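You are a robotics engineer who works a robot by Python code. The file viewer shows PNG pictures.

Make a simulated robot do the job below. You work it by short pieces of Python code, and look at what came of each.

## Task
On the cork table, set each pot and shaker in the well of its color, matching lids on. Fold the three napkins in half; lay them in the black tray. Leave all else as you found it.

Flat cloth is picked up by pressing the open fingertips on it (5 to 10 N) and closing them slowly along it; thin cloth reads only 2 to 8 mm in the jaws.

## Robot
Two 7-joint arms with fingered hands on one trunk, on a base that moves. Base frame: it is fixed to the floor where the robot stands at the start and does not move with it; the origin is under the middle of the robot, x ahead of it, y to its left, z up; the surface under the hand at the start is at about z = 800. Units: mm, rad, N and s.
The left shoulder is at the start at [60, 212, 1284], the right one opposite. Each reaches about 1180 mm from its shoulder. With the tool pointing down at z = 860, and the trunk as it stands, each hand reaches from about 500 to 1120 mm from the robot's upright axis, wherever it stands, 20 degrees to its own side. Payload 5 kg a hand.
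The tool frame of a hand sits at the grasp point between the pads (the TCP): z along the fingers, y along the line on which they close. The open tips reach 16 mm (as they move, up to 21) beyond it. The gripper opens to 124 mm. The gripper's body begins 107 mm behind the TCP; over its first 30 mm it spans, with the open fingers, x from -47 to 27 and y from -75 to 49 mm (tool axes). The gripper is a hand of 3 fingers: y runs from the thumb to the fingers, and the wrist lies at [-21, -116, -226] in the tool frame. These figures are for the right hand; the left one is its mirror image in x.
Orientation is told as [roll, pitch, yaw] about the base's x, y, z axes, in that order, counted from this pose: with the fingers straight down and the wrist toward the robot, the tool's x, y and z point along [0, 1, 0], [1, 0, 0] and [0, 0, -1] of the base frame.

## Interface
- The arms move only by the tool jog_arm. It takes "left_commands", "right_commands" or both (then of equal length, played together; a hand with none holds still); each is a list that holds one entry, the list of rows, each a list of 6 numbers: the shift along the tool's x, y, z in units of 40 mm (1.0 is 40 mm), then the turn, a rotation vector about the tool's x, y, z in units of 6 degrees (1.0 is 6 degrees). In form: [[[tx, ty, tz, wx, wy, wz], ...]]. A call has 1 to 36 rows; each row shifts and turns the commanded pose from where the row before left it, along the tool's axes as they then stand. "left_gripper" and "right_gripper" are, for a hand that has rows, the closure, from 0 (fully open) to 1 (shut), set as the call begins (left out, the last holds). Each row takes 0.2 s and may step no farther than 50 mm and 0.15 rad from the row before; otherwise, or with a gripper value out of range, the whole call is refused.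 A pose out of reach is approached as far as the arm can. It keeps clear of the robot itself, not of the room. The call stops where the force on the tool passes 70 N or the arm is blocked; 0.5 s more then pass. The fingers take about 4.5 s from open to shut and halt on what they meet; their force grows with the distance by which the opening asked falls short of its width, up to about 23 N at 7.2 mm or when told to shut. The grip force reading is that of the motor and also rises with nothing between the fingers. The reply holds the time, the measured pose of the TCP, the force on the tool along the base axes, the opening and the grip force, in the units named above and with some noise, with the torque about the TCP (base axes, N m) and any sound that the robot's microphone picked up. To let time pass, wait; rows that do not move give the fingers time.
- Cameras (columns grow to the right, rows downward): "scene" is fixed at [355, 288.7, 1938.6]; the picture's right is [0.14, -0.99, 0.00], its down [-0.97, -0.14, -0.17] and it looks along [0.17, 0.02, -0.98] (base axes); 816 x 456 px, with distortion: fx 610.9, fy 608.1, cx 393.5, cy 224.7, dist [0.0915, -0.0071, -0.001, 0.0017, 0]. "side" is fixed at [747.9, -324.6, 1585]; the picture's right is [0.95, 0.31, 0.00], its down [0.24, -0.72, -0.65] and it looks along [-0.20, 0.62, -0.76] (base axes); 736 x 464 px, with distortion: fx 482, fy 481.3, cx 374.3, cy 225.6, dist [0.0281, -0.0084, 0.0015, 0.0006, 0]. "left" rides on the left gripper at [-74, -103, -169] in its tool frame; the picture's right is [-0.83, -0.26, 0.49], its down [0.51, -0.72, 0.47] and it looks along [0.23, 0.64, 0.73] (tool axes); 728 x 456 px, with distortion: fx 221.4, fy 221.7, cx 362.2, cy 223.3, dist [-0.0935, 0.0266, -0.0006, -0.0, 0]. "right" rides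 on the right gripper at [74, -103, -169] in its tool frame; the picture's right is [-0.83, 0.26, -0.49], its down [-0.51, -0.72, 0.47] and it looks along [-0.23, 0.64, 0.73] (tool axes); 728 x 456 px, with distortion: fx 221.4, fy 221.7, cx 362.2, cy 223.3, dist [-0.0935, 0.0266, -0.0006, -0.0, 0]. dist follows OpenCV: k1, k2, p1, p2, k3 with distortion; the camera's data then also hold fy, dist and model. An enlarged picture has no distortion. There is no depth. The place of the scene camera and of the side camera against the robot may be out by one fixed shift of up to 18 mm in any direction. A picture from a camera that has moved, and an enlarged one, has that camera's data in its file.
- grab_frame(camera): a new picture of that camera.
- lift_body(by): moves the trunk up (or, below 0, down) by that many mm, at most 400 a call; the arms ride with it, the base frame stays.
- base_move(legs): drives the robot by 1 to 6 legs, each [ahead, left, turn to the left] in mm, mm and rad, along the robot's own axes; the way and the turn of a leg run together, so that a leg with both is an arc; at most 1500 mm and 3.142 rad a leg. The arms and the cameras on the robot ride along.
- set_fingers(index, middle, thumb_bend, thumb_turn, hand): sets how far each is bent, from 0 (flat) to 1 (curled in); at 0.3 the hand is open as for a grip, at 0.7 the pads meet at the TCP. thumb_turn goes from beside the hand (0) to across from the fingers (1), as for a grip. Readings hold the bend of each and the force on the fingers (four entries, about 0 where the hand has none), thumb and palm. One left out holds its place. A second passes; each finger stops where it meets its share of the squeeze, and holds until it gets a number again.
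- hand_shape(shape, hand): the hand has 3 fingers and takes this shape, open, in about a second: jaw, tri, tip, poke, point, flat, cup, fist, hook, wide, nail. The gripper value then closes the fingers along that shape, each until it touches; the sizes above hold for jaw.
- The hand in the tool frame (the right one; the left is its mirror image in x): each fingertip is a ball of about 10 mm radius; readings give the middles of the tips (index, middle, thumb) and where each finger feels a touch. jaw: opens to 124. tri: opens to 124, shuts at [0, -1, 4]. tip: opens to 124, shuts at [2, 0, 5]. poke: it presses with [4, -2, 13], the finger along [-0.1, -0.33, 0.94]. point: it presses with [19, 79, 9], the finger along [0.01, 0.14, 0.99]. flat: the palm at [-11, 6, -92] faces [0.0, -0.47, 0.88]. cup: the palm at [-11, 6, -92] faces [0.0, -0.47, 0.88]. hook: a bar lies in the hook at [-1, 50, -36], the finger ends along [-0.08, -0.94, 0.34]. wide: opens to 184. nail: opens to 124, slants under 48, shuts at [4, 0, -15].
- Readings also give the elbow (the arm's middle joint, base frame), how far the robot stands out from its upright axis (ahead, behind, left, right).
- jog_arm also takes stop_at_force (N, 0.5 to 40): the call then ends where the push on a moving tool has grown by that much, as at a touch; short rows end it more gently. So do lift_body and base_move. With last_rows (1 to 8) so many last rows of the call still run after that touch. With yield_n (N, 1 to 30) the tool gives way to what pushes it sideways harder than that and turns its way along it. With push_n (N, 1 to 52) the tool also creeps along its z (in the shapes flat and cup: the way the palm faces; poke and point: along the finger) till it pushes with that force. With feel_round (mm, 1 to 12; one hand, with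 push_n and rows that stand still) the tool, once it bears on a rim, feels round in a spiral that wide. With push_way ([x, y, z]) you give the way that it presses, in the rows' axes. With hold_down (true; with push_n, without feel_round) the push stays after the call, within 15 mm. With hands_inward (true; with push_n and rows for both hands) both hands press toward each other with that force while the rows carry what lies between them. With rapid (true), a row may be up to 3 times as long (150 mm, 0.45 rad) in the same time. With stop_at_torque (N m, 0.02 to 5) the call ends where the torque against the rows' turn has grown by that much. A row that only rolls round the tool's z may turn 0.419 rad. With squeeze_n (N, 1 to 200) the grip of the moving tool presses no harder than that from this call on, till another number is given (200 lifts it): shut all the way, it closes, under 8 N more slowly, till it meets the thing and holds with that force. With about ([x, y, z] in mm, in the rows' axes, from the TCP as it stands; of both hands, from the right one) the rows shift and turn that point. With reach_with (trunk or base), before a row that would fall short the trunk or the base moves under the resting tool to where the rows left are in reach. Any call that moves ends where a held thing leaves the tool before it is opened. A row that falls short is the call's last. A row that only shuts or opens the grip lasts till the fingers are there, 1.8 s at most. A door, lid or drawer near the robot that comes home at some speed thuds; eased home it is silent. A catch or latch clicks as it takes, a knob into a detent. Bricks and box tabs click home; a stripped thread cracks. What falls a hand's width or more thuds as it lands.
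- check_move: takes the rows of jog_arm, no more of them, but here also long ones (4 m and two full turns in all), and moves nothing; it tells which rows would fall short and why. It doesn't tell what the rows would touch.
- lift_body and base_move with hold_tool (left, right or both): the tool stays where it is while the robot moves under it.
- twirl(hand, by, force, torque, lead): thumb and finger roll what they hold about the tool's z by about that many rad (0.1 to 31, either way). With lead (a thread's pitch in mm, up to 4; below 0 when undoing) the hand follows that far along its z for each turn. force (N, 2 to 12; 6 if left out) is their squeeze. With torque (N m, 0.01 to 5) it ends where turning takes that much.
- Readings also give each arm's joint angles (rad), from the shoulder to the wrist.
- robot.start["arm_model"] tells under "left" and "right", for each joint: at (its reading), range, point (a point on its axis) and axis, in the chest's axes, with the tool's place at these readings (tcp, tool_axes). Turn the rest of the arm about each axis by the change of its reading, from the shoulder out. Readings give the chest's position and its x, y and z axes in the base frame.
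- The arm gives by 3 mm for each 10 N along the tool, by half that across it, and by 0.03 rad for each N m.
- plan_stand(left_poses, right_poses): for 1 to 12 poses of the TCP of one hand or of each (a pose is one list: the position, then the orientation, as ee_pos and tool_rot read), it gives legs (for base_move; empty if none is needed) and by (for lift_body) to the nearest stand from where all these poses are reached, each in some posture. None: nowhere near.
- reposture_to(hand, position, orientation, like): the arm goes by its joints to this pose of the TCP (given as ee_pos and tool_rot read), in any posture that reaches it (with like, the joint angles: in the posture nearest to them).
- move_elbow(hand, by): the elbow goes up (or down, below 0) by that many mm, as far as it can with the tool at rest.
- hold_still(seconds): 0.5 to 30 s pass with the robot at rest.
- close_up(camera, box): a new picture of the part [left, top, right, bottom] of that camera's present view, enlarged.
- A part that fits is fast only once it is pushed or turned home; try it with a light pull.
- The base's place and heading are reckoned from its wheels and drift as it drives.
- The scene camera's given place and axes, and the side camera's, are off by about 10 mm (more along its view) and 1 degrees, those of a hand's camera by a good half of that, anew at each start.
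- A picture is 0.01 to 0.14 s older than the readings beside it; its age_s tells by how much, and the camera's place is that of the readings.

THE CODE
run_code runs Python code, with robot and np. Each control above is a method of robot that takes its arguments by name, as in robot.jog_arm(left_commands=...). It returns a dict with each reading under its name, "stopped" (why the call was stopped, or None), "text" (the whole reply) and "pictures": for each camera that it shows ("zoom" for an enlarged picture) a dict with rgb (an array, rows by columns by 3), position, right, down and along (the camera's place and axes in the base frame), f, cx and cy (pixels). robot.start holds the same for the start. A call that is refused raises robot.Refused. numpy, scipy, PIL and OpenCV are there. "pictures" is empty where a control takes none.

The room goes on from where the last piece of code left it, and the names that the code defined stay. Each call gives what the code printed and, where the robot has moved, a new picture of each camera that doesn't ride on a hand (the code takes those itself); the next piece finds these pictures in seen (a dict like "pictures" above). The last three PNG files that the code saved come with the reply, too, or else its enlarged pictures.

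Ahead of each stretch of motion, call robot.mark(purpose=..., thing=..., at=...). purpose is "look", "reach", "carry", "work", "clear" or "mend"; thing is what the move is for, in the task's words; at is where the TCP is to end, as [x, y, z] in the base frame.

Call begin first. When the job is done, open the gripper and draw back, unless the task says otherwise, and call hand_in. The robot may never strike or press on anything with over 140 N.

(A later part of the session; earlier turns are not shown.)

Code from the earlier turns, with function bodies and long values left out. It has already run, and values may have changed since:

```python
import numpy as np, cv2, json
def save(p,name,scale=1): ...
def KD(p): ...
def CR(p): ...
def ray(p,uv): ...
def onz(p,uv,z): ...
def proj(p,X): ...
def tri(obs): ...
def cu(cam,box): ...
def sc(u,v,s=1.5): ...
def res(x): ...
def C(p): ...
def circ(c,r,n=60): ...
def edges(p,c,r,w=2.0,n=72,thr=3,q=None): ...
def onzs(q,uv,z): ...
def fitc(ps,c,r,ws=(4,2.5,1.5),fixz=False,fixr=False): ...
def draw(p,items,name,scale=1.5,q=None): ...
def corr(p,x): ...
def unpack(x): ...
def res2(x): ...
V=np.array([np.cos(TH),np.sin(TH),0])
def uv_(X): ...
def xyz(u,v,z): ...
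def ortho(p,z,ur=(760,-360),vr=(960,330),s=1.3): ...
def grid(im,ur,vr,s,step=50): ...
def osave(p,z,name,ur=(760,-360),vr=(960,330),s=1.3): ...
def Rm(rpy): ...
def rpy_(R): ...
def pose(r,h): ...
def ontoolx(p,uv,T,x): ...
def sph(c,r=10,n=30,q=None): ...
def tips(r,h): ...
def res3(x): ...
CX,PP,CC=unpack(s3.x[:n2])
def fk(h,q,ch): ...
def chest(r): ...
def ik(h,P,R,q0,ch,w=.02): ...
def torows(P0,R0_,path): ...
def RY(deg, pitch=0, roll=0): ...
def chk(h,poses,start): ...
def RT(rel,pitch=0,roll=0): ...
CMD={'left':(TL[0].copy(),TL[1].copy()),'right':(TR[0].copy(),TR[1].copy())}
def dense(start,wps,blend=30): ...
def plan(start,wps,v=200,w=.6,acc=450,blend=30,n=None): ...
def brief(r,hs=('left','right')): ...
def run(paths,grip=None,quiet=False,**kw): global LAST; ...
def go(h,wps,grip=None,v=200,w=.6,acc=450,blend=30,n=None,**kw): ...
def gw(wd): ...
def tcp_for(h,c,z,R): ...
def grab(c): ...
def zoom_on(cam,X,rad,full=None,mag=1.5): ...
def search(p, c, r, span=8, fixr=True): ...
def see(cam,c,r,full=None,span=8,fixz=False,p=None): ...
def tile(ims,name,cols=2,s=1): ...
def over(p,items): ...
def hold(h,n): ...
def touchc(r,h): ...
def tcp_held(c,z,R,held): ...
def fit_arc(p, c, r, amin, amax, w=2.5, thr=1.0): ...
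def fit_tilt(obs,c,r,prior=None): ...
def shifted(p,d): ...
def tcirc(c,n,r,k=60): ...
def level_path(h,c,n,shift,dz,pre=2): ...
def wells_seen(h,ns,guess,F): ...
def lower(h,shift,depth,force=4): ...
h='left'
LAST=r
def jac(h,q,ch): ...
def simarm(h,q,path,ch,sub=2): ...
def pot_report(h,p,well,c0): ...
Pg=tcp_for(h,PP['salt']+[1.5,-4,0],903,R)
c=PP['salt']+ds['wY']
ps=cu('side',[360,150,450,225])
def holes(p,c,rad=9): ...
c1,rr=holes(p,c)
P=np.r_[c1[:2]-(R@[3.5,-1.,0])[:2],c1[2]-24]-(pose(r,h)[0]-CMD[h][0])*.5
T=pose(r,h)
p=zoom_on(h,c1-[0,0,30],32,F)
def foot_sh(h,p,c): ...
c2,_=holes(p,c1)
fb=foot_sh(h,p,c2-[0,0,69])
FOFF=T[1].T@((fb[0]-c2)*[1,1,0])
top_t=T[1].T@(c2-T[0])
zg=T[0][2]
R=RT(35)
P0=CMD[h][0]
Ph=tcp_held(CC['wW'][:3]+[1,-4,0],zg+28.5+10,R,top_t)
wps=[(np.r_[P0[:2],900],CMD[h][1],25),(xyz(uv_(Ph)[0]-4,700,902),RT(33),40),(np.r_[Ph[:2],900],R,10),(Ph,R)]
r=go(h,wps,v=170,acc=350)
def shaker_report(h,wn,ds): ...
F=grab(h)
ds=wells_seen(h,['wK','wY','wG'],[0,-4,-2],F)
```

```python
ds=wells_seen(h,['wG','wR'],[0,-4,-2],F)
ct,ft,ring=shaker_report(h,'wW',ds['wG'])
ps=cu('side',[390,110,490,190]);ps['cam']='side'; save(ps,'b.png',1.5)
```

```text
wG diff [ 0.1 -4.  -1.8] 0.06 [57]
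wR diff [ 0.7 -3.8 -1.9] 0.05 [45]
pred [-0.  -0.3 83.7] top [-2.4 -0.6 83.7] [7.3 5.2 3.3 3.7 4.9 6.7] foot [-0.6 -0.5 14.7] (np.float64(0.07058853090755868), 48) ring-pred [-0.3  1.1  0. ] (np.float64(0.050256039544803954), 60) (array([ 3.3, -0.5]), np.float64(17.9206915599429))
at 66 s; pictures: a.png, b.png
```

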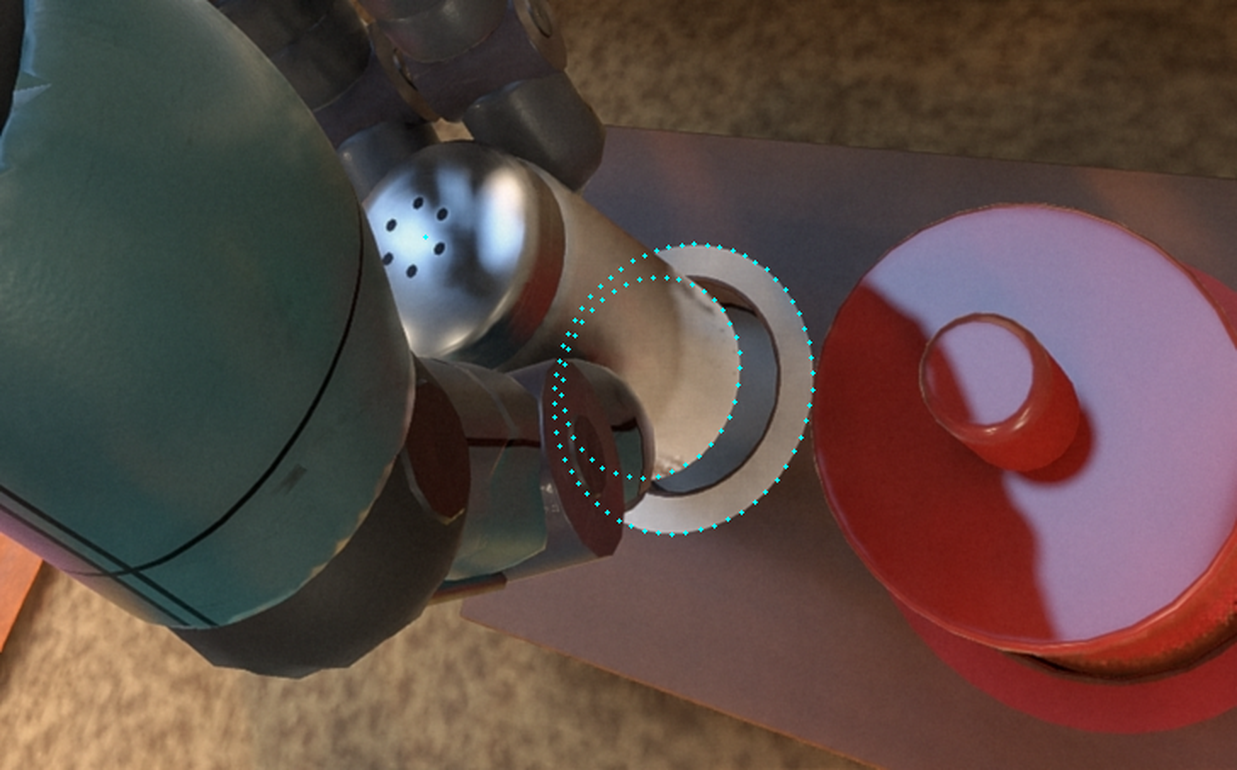

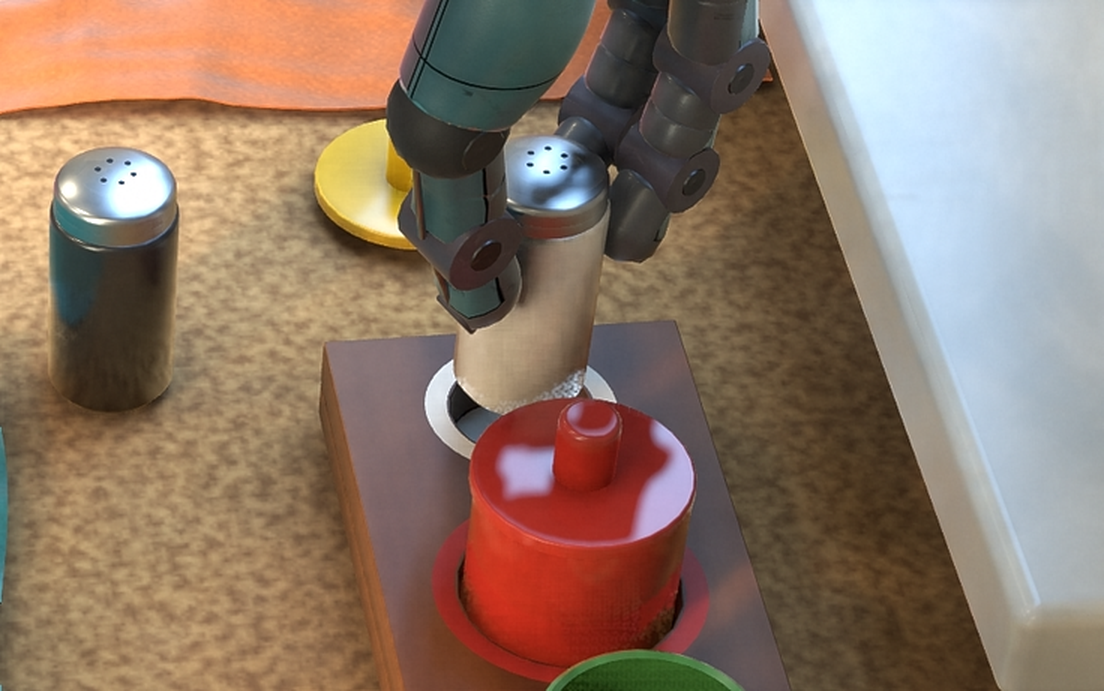

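```python
r=lower(h,xyz(1.1,.9,0),pose(r,h)[0][2]-(zg+13.7))
ps=cu('side',[390,110,490,190]);ps['cam']='side'; F=grab(h); tile([ps['rgb'],zoom_on(h,ring+[0,0,20],36,F,mag=1.7)['rgb']],'a.png')
```

```text
t 68.3 stopped: stopped in row 10 (left hand): the force on the tool changed by as much as was asked; the commanded pose now lies on the row's line, as far along as the tool got []
  left uvz [247.9 787.  861.8] err [-0.7 -0.3  4.1] [0.0, 0.0, 0.003] F [0.1, 0.3, 0.4] w 28.5 gf 12.2 [6.6, 4.0, 0.0, 0.1, 10.4, 0.1] elbow [ 524.   379.5 1067. ] q [0.621, 1.093, -0.347, 1.948, 0.457, -1.6, 1.475]
down 26.100000000000023 expected 24.999999999999886
at 68 s; pictures: scene, side, a.png
```

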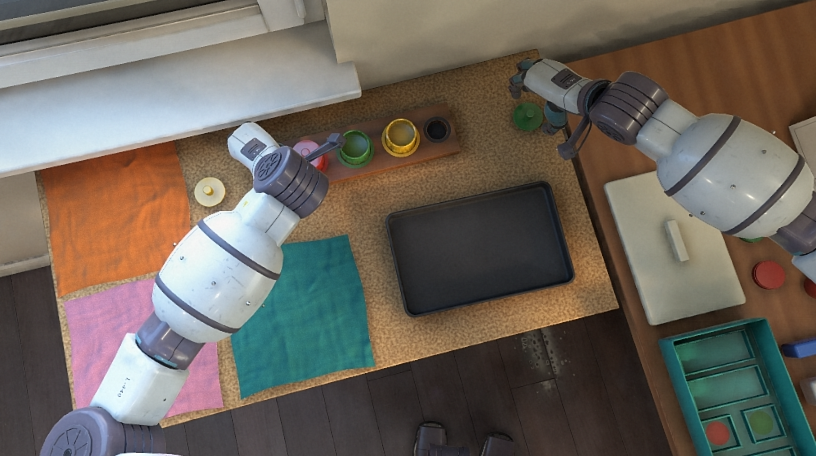

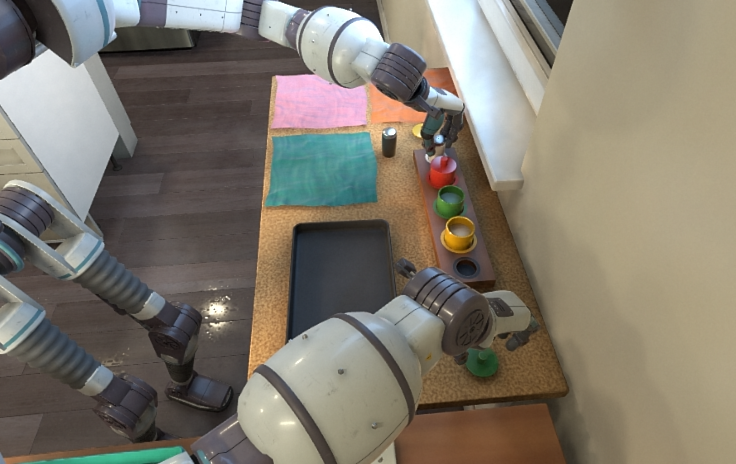

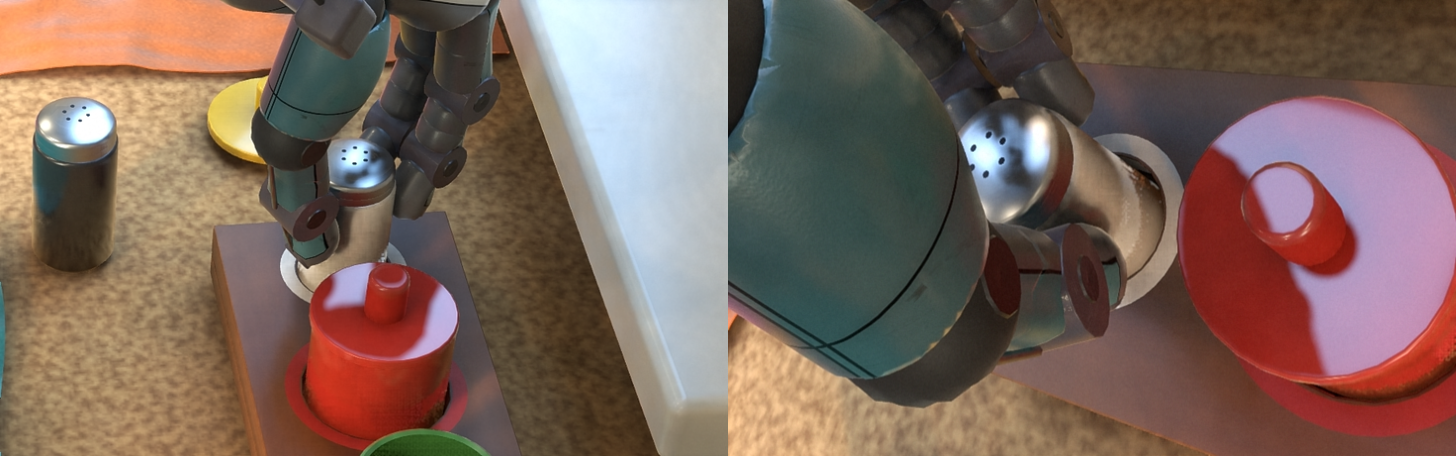

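```python
robot.mark(purpose='clear',thing='white shaker',at=[float(a) for a in CMD[h][0]+[0,0,55]])
r=run({h:hold(h,1)},grip=gw(48))
R=RT(10); P0=CMD[h][0]; Pg=tcp_for(h,PP['pep']+[.5,-2.5,0],902,R)
robot.mark(purpose='reach',thing='black shaker',at=[float(Pg[0]),float(Pg[1]),850.])
r=go(h,[(P0+[0,0,62],CMD[h][1],16),(Pg+[0,0,16],R,14),(Pg,R)],v=160,acc=400)
F=grab(h); ds=wells_seen(h,['wR'],[.5,-3,-2],F)
c=PP['pep']+ds['wR']
p=zoom_on(h,c-[0,0,30],30,F); c1,rr=holes(p,c); print(c1-c,rr.round(2).tolist())
save(over(p,[circ(c1-[0,0,z_],17.5,40) for z_ in (6,69)]+[[c1]]),'a.png',1.5)
```

```text
t 69.7 stopped: None []
  left uvz [247.9 787.2 861.7] err [ 0.2  0.  -0.1] [-0.001, -0.002, 0.003] F [0.3, 0.2, 0.1] w 48.3 gf 0.0 [0.0, 0.0, 0.1, 0.0, 0.1, 0.1] elbow [ 524.   379.5 1067. ] q [0.621, 1.093, -0.347, 1.948, 0.457, -1.6, 1.475]
t 72.5 stopped: None []
  left uvz [301.9 680.4 901.2] err [-0.  -0.2 -0.8] [-0.003, 0.001, 0.002] F [0.4, 0.0, 0.1] w 48.3 gf 0.1 [0.0, 0.1, 0.0, 0.0, 0.1, 0.1] elbow [ 581.8  356.3 1402.1] q [0.335, 1.864, -0.546, 2.229, 0.588, -0.852, 1.768]
wR diff [-2.8 -2.9 -3.2] 0.05 [52]
[ 0.5 -0.   0. ] [6.67, 4.08, 5.34, 6.13, 4.88, 5.91]
at 72 s; pictures: scene, side, a.png
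```

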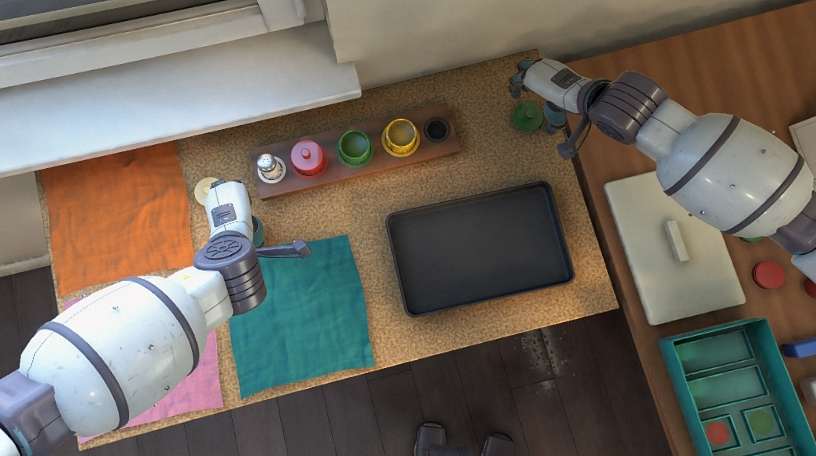

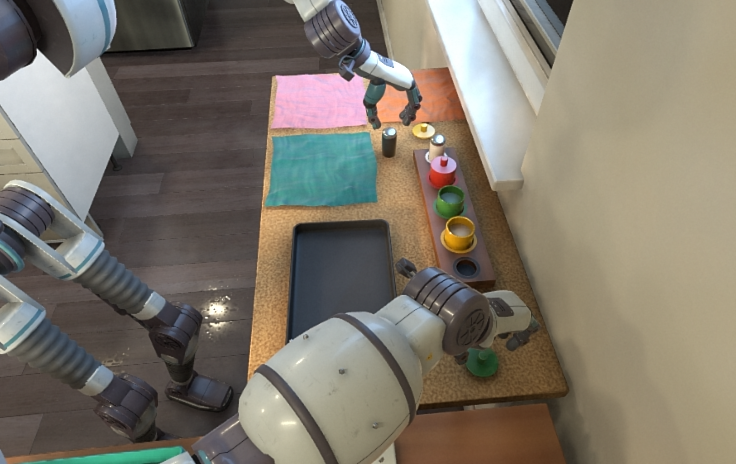

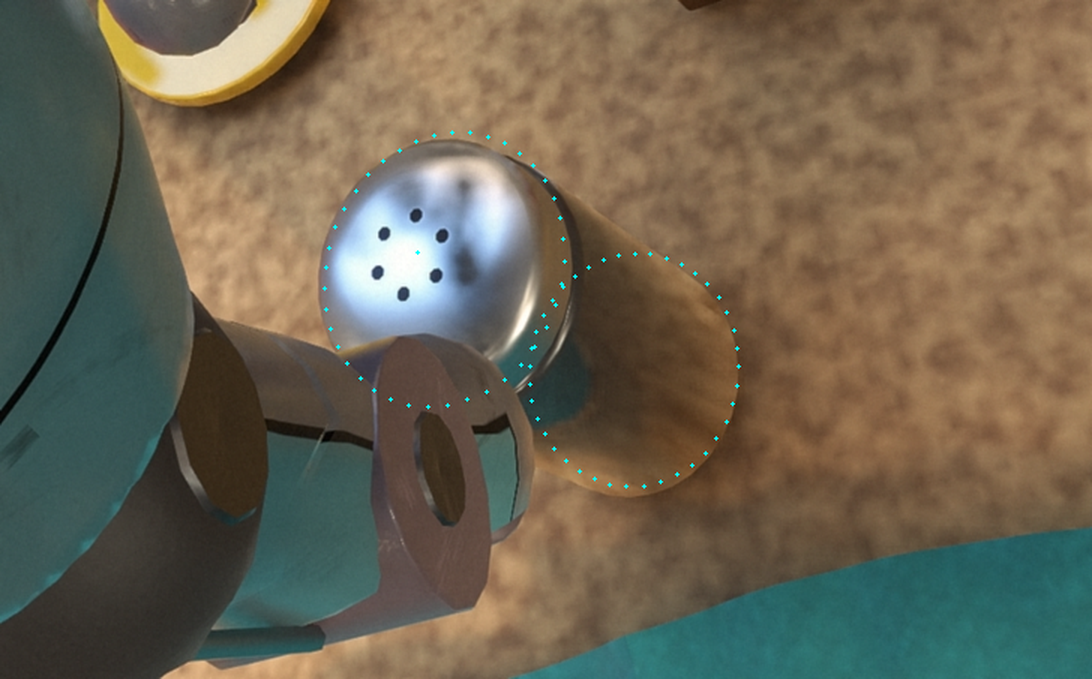

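```python
c1=onz(C(p),sc(409.7,254.3),c[2]); print(c1-c)
R=CMD[h][1]; P=np.r_[c1[:2]-(R@[3.2,0.2,0])[:2],c1[2]-24.3]-(pose(r,h)[0]-CMD[h][0])*.5
r=go(h,[(np.r_[P[:2],890],R),(P,R)],v=90,acc=300,blend=8)
r=run({h:hold(h,1)},grip=1,squeeze_n=12)
print(r[h+'_fingertips'],r[h+'_touch'],touchc(r,h))
T=pose(r,h);F=grab(h); p=zoom_on(h,c1-[0,0,30],32,F); fb=foot_sh(h,p,c1-[0,0,69]+T[1]@FOFF); print(T[1].T@(fb[0]-T[0]),T[1].T@(c1-T[0]),fb[1:]); save(over(p,[circ(fb[0],17.3,40),[c1]]),'a.png',1.5)
zg=T[0][2]; top_t=np.r_[touchc(r,h)[0]+[-.5,.7],-24.5]
R=RT(-15); P0=CMD[h][0]; Ph=tcp_held(CC['wK'][:3]+[-1,-5,0],zg+28.5+11,R,top_t)
wps=[(np.r_[P0[:2],895]-V*6,CMD[h][1],30),(xyz(uv_(Ph)[0]+15,685,902),RT(-12),70),(np.r_[Ph[:2],902],R,10),(Ph,R)]
path=plan(CMD[h],wps,v=200,acc=350); print(len(path),chk(h,path+[(Ph-[0,0,26],R)],CMD[h])['text'])
for q,pts in simarm(h,r[h+'_joint angles'],path,chest(r))[::4]: print(np.round(q,2).tolist(),uv_(pts[3]))
```

```text
[0.1 1.1 0. ]
t 74.0 stopped: None []
  left uvz [304.2 677.2 849. ] err [-0.1 -0.6 -0.6] [-0.003, 0.001, 0.002] F [0.5, 0.3, -0.2] w 48.3 gf 0.0 [0.1, 0.1, 0.1, 0.0, 0.0, 0.1] elbow [ 592.9  358.7 1345.1] q [0.302, 1.745, -0.562, 2.182, 0.485, -0.881, 1.761]
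t 75.8 stopped: None []
  left uvz [304.5 677.4 849.4] err [-0.  -0.3 -0.2] [0.0, 0.0, 0.002] F [0.6, 0.1, 0.7] w 27.4 gf 9.3 [3.1, 2.9, 0.0, 0.0, 6.7, 0.0] elbow [ 592.7  358.9 1346.2] q [0.304, 1.747, -0.562, 2.183, 0.487, -0.88, 1.763]
[[-9.0, 22.3, 5.7], [16.5, 23.1, 5.7], [-0.5, -26.6, 3.9]] [[-4.5, 15.6, 5.1], [12.3, 15.8, 4.7], [1.0, -17.3, 4.0]] (array([4.1, 0.1]), np.float64(17.69657206694464))
[ 2.2 -1.  44.9] [  3.4   0.4 -24.1] (np.float64(0.08263351866627744), 48)
16 every row is in reach
left fingertips at the last pose, as now bent (base frame): [[772.0, 233.0, 857.0], [768.0, 257.0, 857.0], [722.0, 235.0, 858.0]]
[0.31, 1.76, -0.57, 2.19, 0.49, -0.88, 1.77] [ 591.5  358.3 1354. ]
[0.27, 1.49, -0.24, 2.28, 0.6, -1.18, 1.43] [ 597.6  351.2 1230.9]
[0.7, 0.99, -0.47, 2.25, 0.48, -1.54, 1.08] [ 486.3  395.6 1029.9]
[0.96, 0.74, -0.63, 2.03, 0.45, -1.55, 0.9] [366.7 460.9 987.6]
at 76 s; pictures: scene, side, a.png
```

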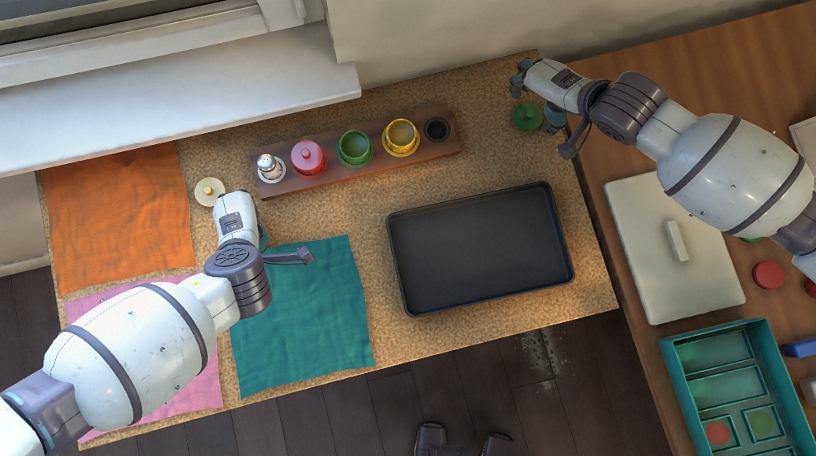

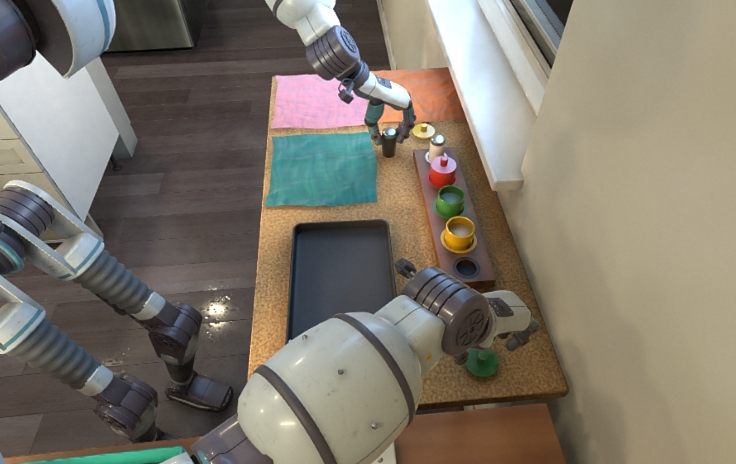

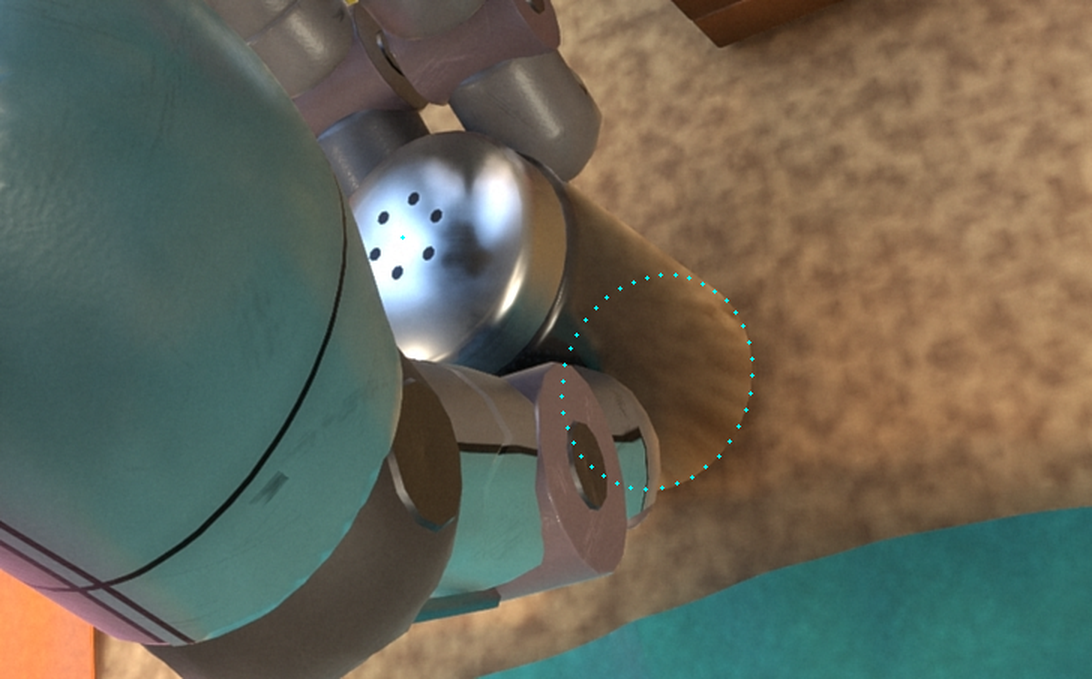

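```python
robot.mark(purpose='carry',thing='black shaker',at=[float(Ph[0]),float(Ph[1]),863.])
r=run({h:path})
F=grab(h); save(F,'c.png',1.3)
p_,f_=see(h,CC['lG'][:3]+[-1,-5,-2],28.5,F,span=5); print(f_[0]-CC['lG'][:3],f_[2:])
p_,f_=see(h,CC['wK'][:3]+[-1,-5,-2],26.2,F,span=5); print(f_[0]-CC['wK'][:3],f_[2:])
ct,ft,ring=shaker_report(h,'wK',np.r_[(f_[0]-CC['wK'][:3])[:2],-1.5])
ps=cu('side',[410,200,530,300]);ps['cam']='side'; save(ps,'b.png',1.5)
```

```text
t 79.6 stopped: None []
  left uvz [-74.7 780.8 888.4] err [-0.  -0.2 -0.5] [-0.002, 0.001, 0.003] F [0.2, 0.0, -0.6] w 26.2 gf 12.1 [5.7, 7.1, 0.0, 0.0, 11.1, 0.0] elbow [354.4 476.5 998. ] q [1.018, 0.726, -0.667, 1.894, 0.478, -1.459, 0.845]
[ 0.3 -7.2 -0.7] (np.float64(0.18796129549925666), [69])
[ 2.4 -6.7 -2.1] (np.float64(0.059845367884005185), [51])
pred [ 2.7 -2.4 83.8] top [ 5.1 -3.  83.8] [6.8 4.6 3.8 6.  5.5 6.3] foot [ 1.8 -3.4 14.8] (np.float64(0.07500342048524544), 48) ring-pred [-0.  -0.1  0. ] (np.float64(0.04414550575538634), 60) (array([ 5.5, -0.2]), np.float64(17.259339502821962))
at 80 s; pictures: scene, side, c.png, a.png, b.png
```

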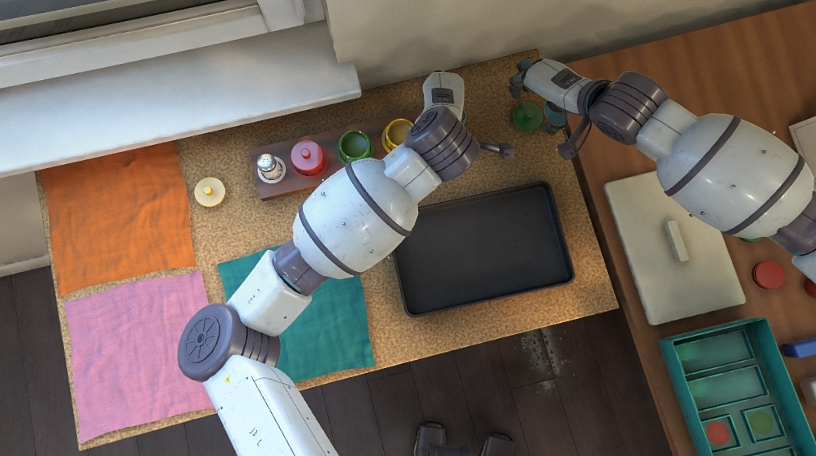

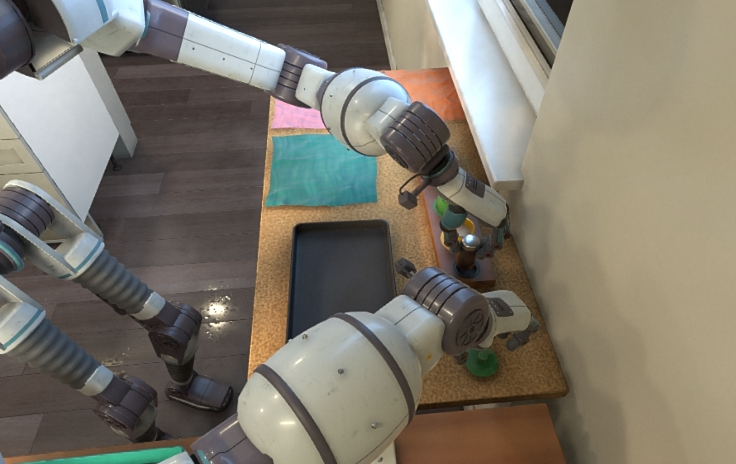

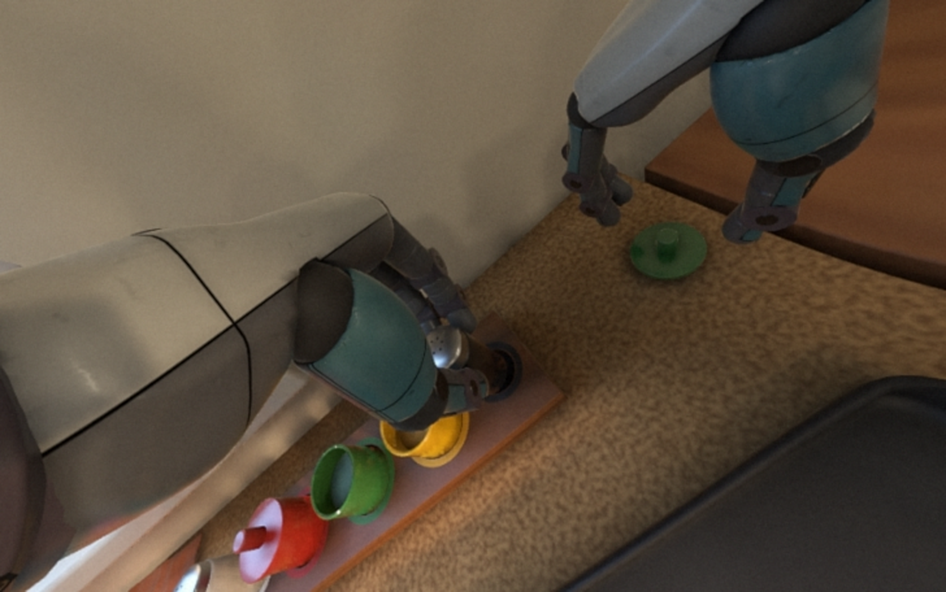

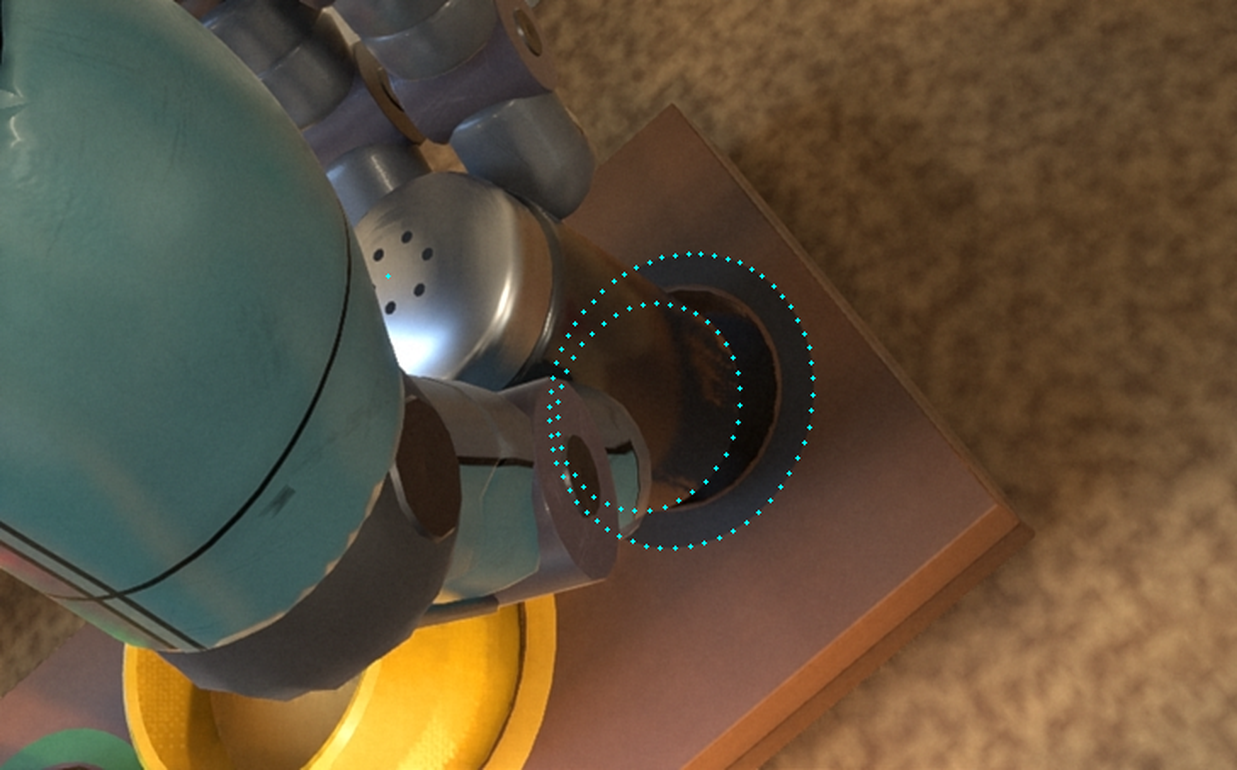

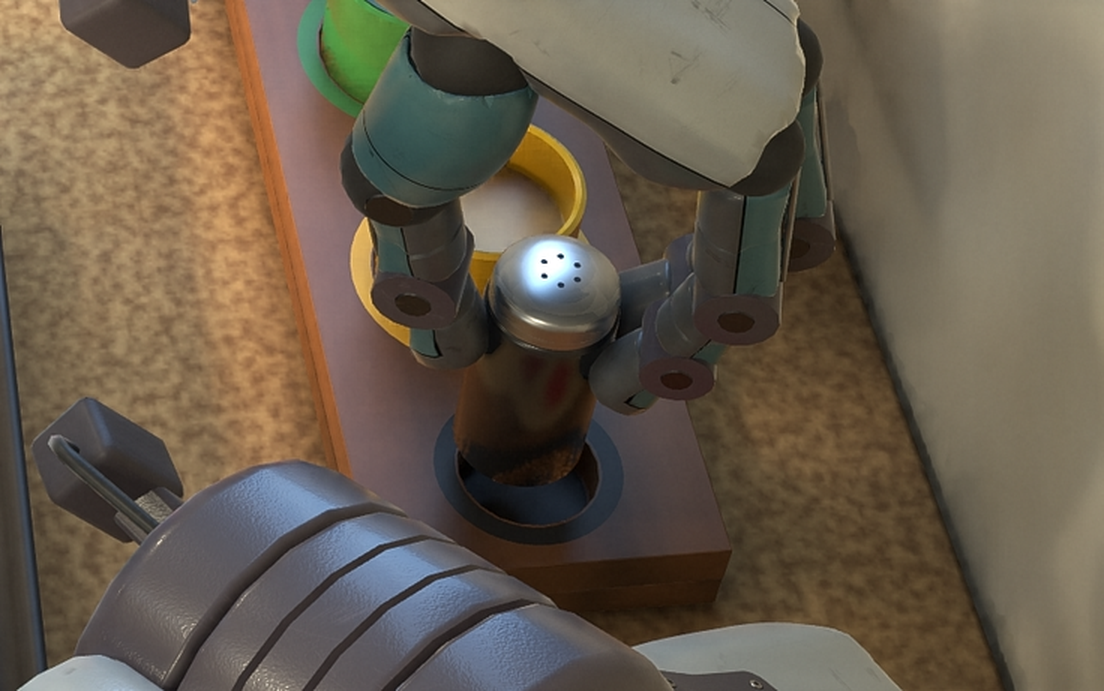

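```python
r=lower(h,xyz(-1.7,3.4,0),pose(r,h)[0][2]-(zg+13.2))
ps=cu('side',[410,200,530,300]);ps['cam']='side'; save(ps,'b.png',1.2)
```

```text
t 82.1 stopped: stopped in row 10 (left hand): the force on the tool changed by as much as was asked; the commanded pose now lies on the row's line, as far along as the tool got []
  left uvz [-77.  784.1 866. ] err [ 0.1 -0.8  9.3] [-0.002, 0.001, 0.003] F [0.4, -0.1, 0.6] w 27.4 gf 11.9 [6.2, 7.3, 0.1, 0.0, 11.7, 0.1] elbow [351.4 470.  989. ] q [0.997, 0.714, -0.675, 1.864, 0.452, -1.421, 0.845]
down 22.399999999999977 expected 25.799999999999955
at 82 s; pictures: scene, side, b.png
```

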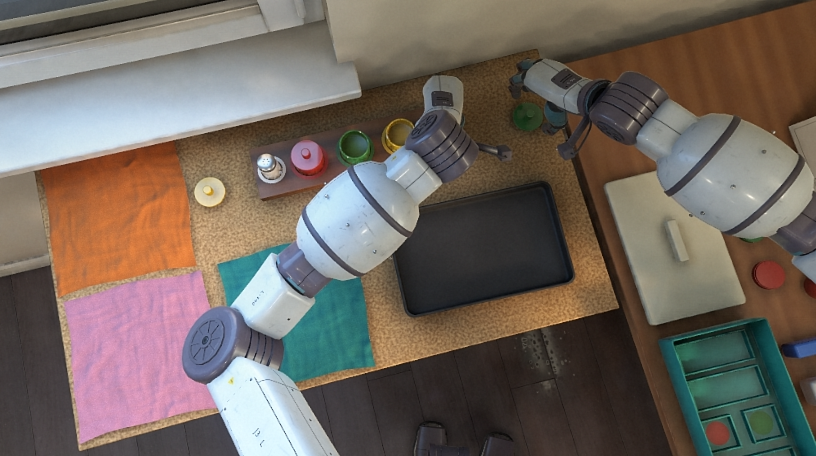

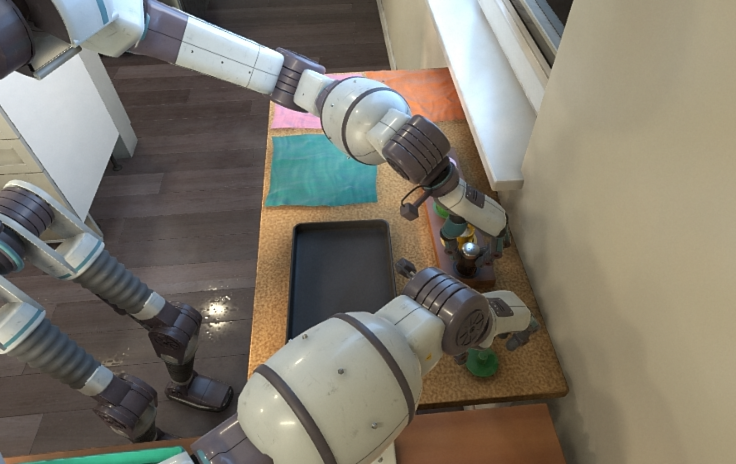

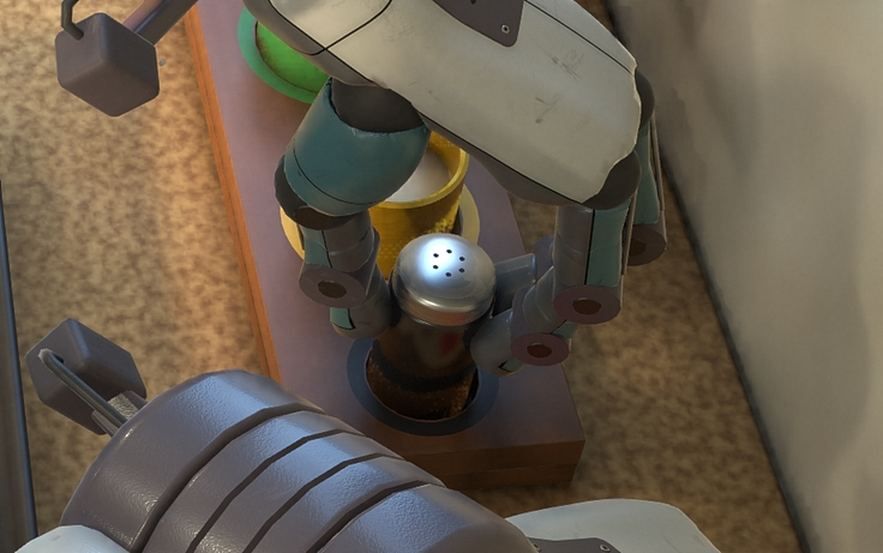

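```python
F=grab(h); dd=ring-CC['wK'][:3]; p=zoom_on(h,ring+[0,0,35],36,F,mag=1.7)
print(r[h+'_touch'])
o,d=ray(C(ps),sc(449,263,1.2))
T=pose(r,h); c0=T[0]+T[1]@top_t-dd; print('pred',uv_(c0-CC['wK'][:3]))
for z_ in (888,890,892,894): print(z_,uv_(onz(C(ps),sc(449,263,1.2),z_)-CC['wK'][:3]))
save(p,'a.png',1.7)
pw=cu('side',[400,115,480,180]);pw['cam']='side'; save(pw,'b.png',1.2)
```

```text
[[-5.1, 13.4, 4.2], [12.6, 15.6, 5.0], [2.1, -16.2, 2.9]]
pred [ 0.5  0.8 61.4]
888 [ 3.6  1.5 57.4]
890 [ 2.1  0.8 59.4]
892 [ 0.6  0.1 61.4]
894 [-0.9 -0.5 63.4]
at 82 s; pictures: a.png, b.png
```

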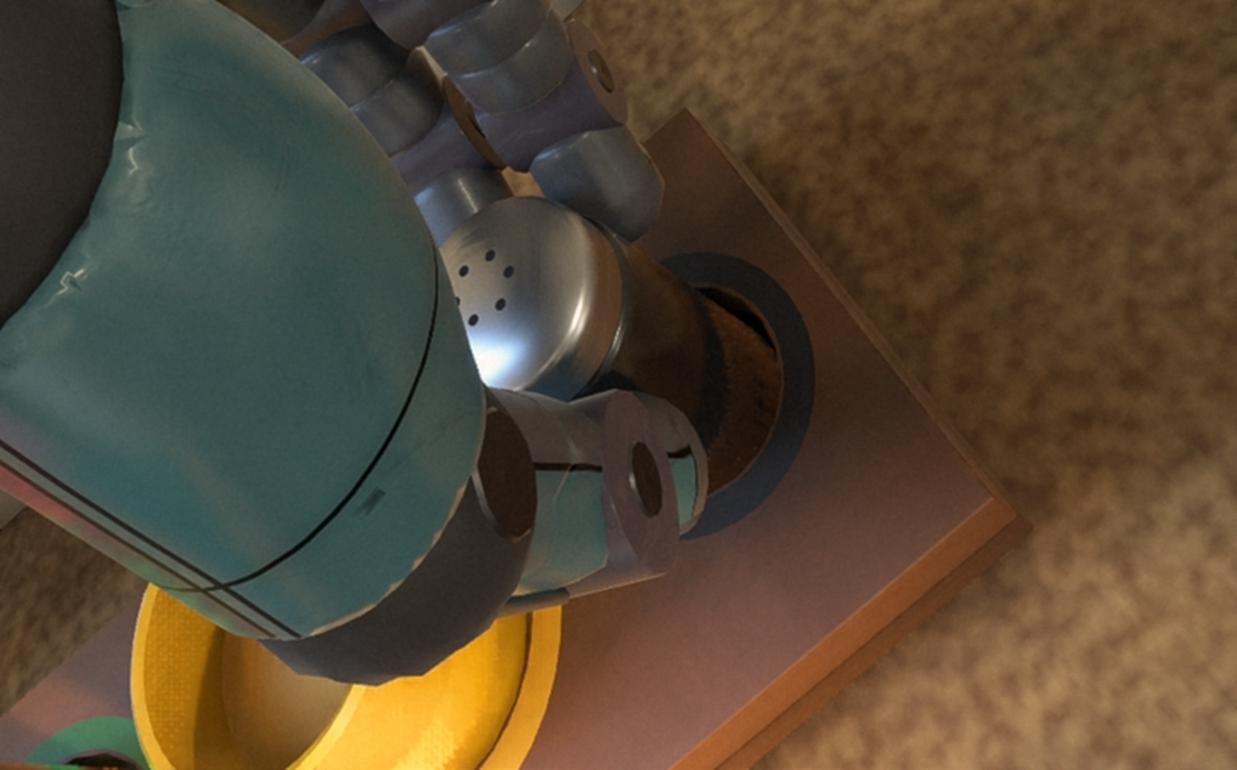

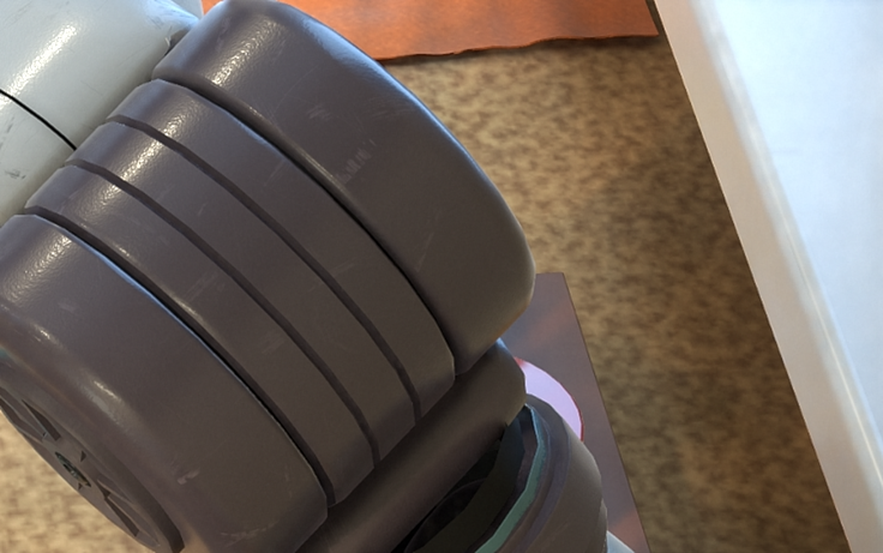

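```python
robot.mark(purpose='clear',thing='black shaker',at=[float(a) for a in CMD[h][0]+[0,0,55]])
r=run({h:hold(h,1)},grip=gw(48))
R=RT(30); P0=CMD[h][0]; Pg=tcp_for(h,CC['lY'][:3]+[-1,-2,0],859,R)
wps=[(P0+[0,0,62],CMD[h][1],16),(xyz(230,750,932),RT(20),60),(Pg+[0,0,62]-V*4,R,40),(Pg,R)]
path=plan(CMD[h],wps,v=230,acc=450); print(len(path),chk(h,path+[(Pg-[0,0,32],R)],CMD[h])['text'])
robot.mark(purpose='reach',thing='yellow lid',at=[float(Pg[0]),float(Pg[1]),827.])
r=run({h:path})
F=grab(h); ds=wells_seen(h,['wW','wR'],[-1,-2,-2],F)
c=CC['lY'][:3]+ds['wW']
p=zoom_on(h,c,28.5,F); f=fitc([p],search(p,c,28.5,3),28.5,ws=(1.5,1),fixr=True,fixz=True); print(f,f[0]-c)
save(over(p,[circ(f[0],28.5),circ(f[0]+[0,0,16.5],7.4,24)]),'a.png',1.3)
ps=cu('side',[400,130,530,300]);ps['cam']='side'; save(ps,'b.png',1.5)
```

```text
t 83.5 stopped: None []
  left uvz [-75.8 784.6 865.8] err [ 0.   1.2 -0.2] [-0.002, 0.001, 0.003] F [0.2, 0.3, 0.1] w 47.5 gf 0.1 [0.0, 0.0, 0.0, 0.0, 0.1, 0.0] elbow [352.4 470.5 989.9] q [0.995, 0.716, -0.674, 1.864, 0.452, -1.421, 0.843]
15 every row is in reach
left fingertips at the last pose, as now bent (base frame): [[596.0, 670.0, 822.0], [577.0, 685.0, 822.0], [549.0, 621.0, 823.0]]
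t 87.1 stopped: None []
  left uvz [373.3 778.  859. ] err [-0.6  0.9  0. ] [0.003, 0.0, -0.0] F [0.2, 0.3, 0.2] w 48.3 gf 0.0 [0.0, 0.0, 0.0, 0.1, 0.0, 0.0] elbow [ 595.   315.1 1147.1] q [0.112, 1.285, 0.068, 1.916, 0.595, -1.283, 1.374]
wW diff [-1.  -1.5 -3. ] 0.05 [56]
wR diff [-1.2 -1.7 -2.5] 0.07 [45]
(array([566.4, 650.7, 810.2]), np.float64(28.500389818832765), np.float64(0.1619061263268513), [51]) [ 0.1 -0.3  0. ]
at 87 s; pictures: scene, side, a.png, b.png
```

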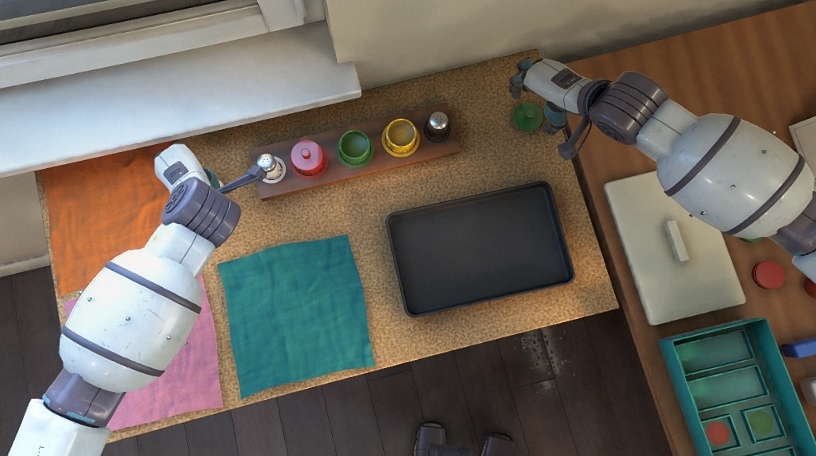

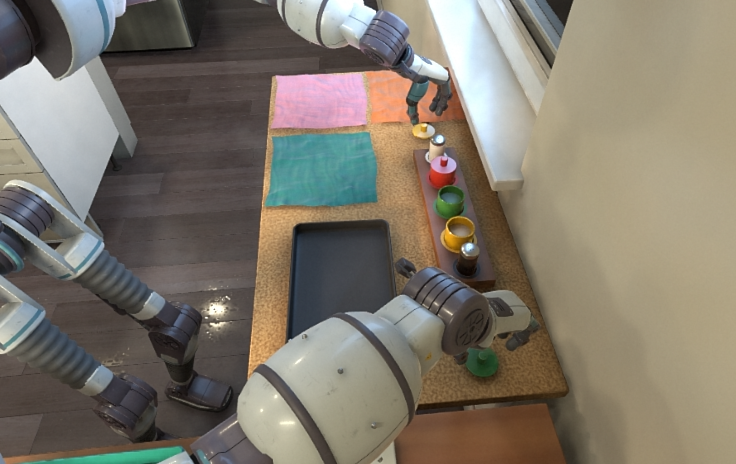

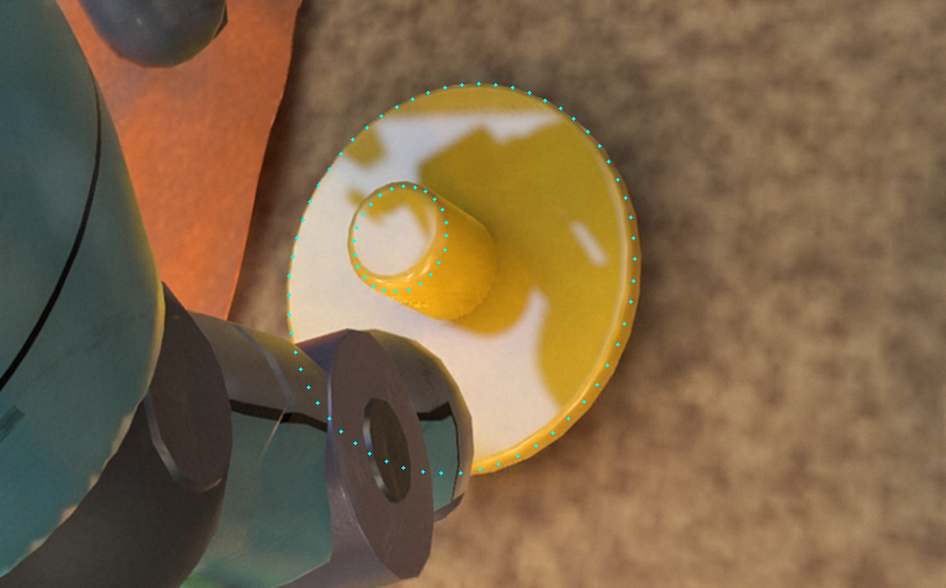

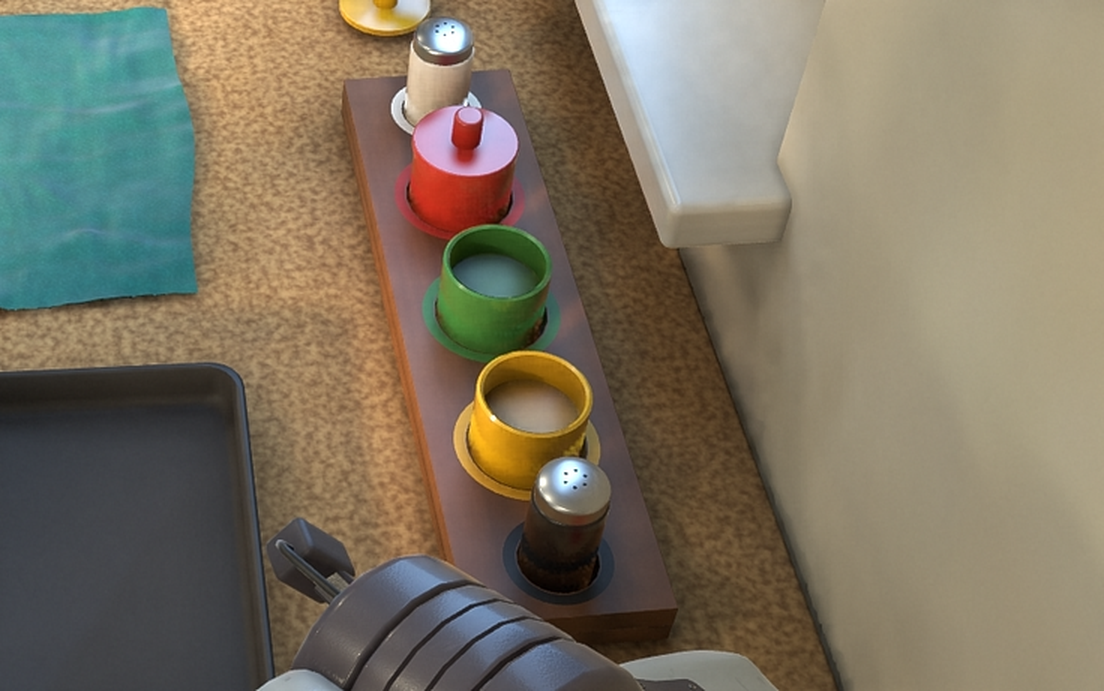

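```python
RIM={}
for n in ['wG','wY']:
    c_=CC[n][:3]+[0,0,37]; pp_=[zoom_on('scene',c_,30),zoom_on('side',c_,30)]
    ff=fitc(pp_,c_,24.8,ws=(2,1.3,1),fixr=True); RIM[n]=ff[0]; print(n,uv_(ff[0]-CC[n][:3]),ff[2:])
c=f[0]; R=CMD[h][1]; err=pose(r,h)[0]-CMD[h][0]
P=np.r_[c[:2]-(R@[3.,0,0])[:2],c[2]+16.2]-err*.7
r=go(h,[(np.r_[P[:2],846],R),(P,R)],v=70,acc=200,blend=10,grip=gw(26))
r=run({h:hold(h,1)},grip=1,squeeze_n=8)
print(r[h+'_fingertips'],r[h+'_touch'],touchc(r,h))
```

```text
wG [-0.4 -1.1 37.4] (np.float64(0.10202945424262566), [57, 72])
wY [ 0.2 -1.2 37.5] (np.float64(0.08939319682157709), [59, 71])
t 88.4 stopped: None []
  left uvz [372.8 778.8 826.4] err [0.5 0.5 0. ] [0.003, 0.0, -0.0] F [-0.1, 0.0, 0.1] w 27.0 gf 0.1 [0.1, 0.0, 0.0, 0.0, 0.0, 0.1] elbow [ 588.9  314.7 1128. ] q [0.154, 1.25, -0.007, 1.883, 0.546, -1.251, 1.381]
t 89.9 stopped: None []
  left uvz [372.9 778.6 826. ] err [ 0.3  0.5 -0.4] [0.003, 0.0, -0.0] F [0.1, 0.2, 0.0] w 7.6 gf 5.8 [2.5, 3.0, 0.1, 0.0, 4.8, 0.0] elbow [ 588.9  314.7 1128. ] q [0.154, 1.248, -0.005, 1.883, 0.546, -1.251, 1.381]
[[-8.6, 9.3, 4.1], [14.8, 13.3, 4.9], [0.2, -13.8, 2.9]] [[-1.9, 4.9, 3.2], [10.1, 6.7, 4.4], [1.6, -5.9, 3.8]] (array([4.8, 1.1]), np.float64(7.703506509622537))
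at 90 s; pictures: scene, side, 194_zoom.png, 196_zoom.png, 198_zoom.png
```

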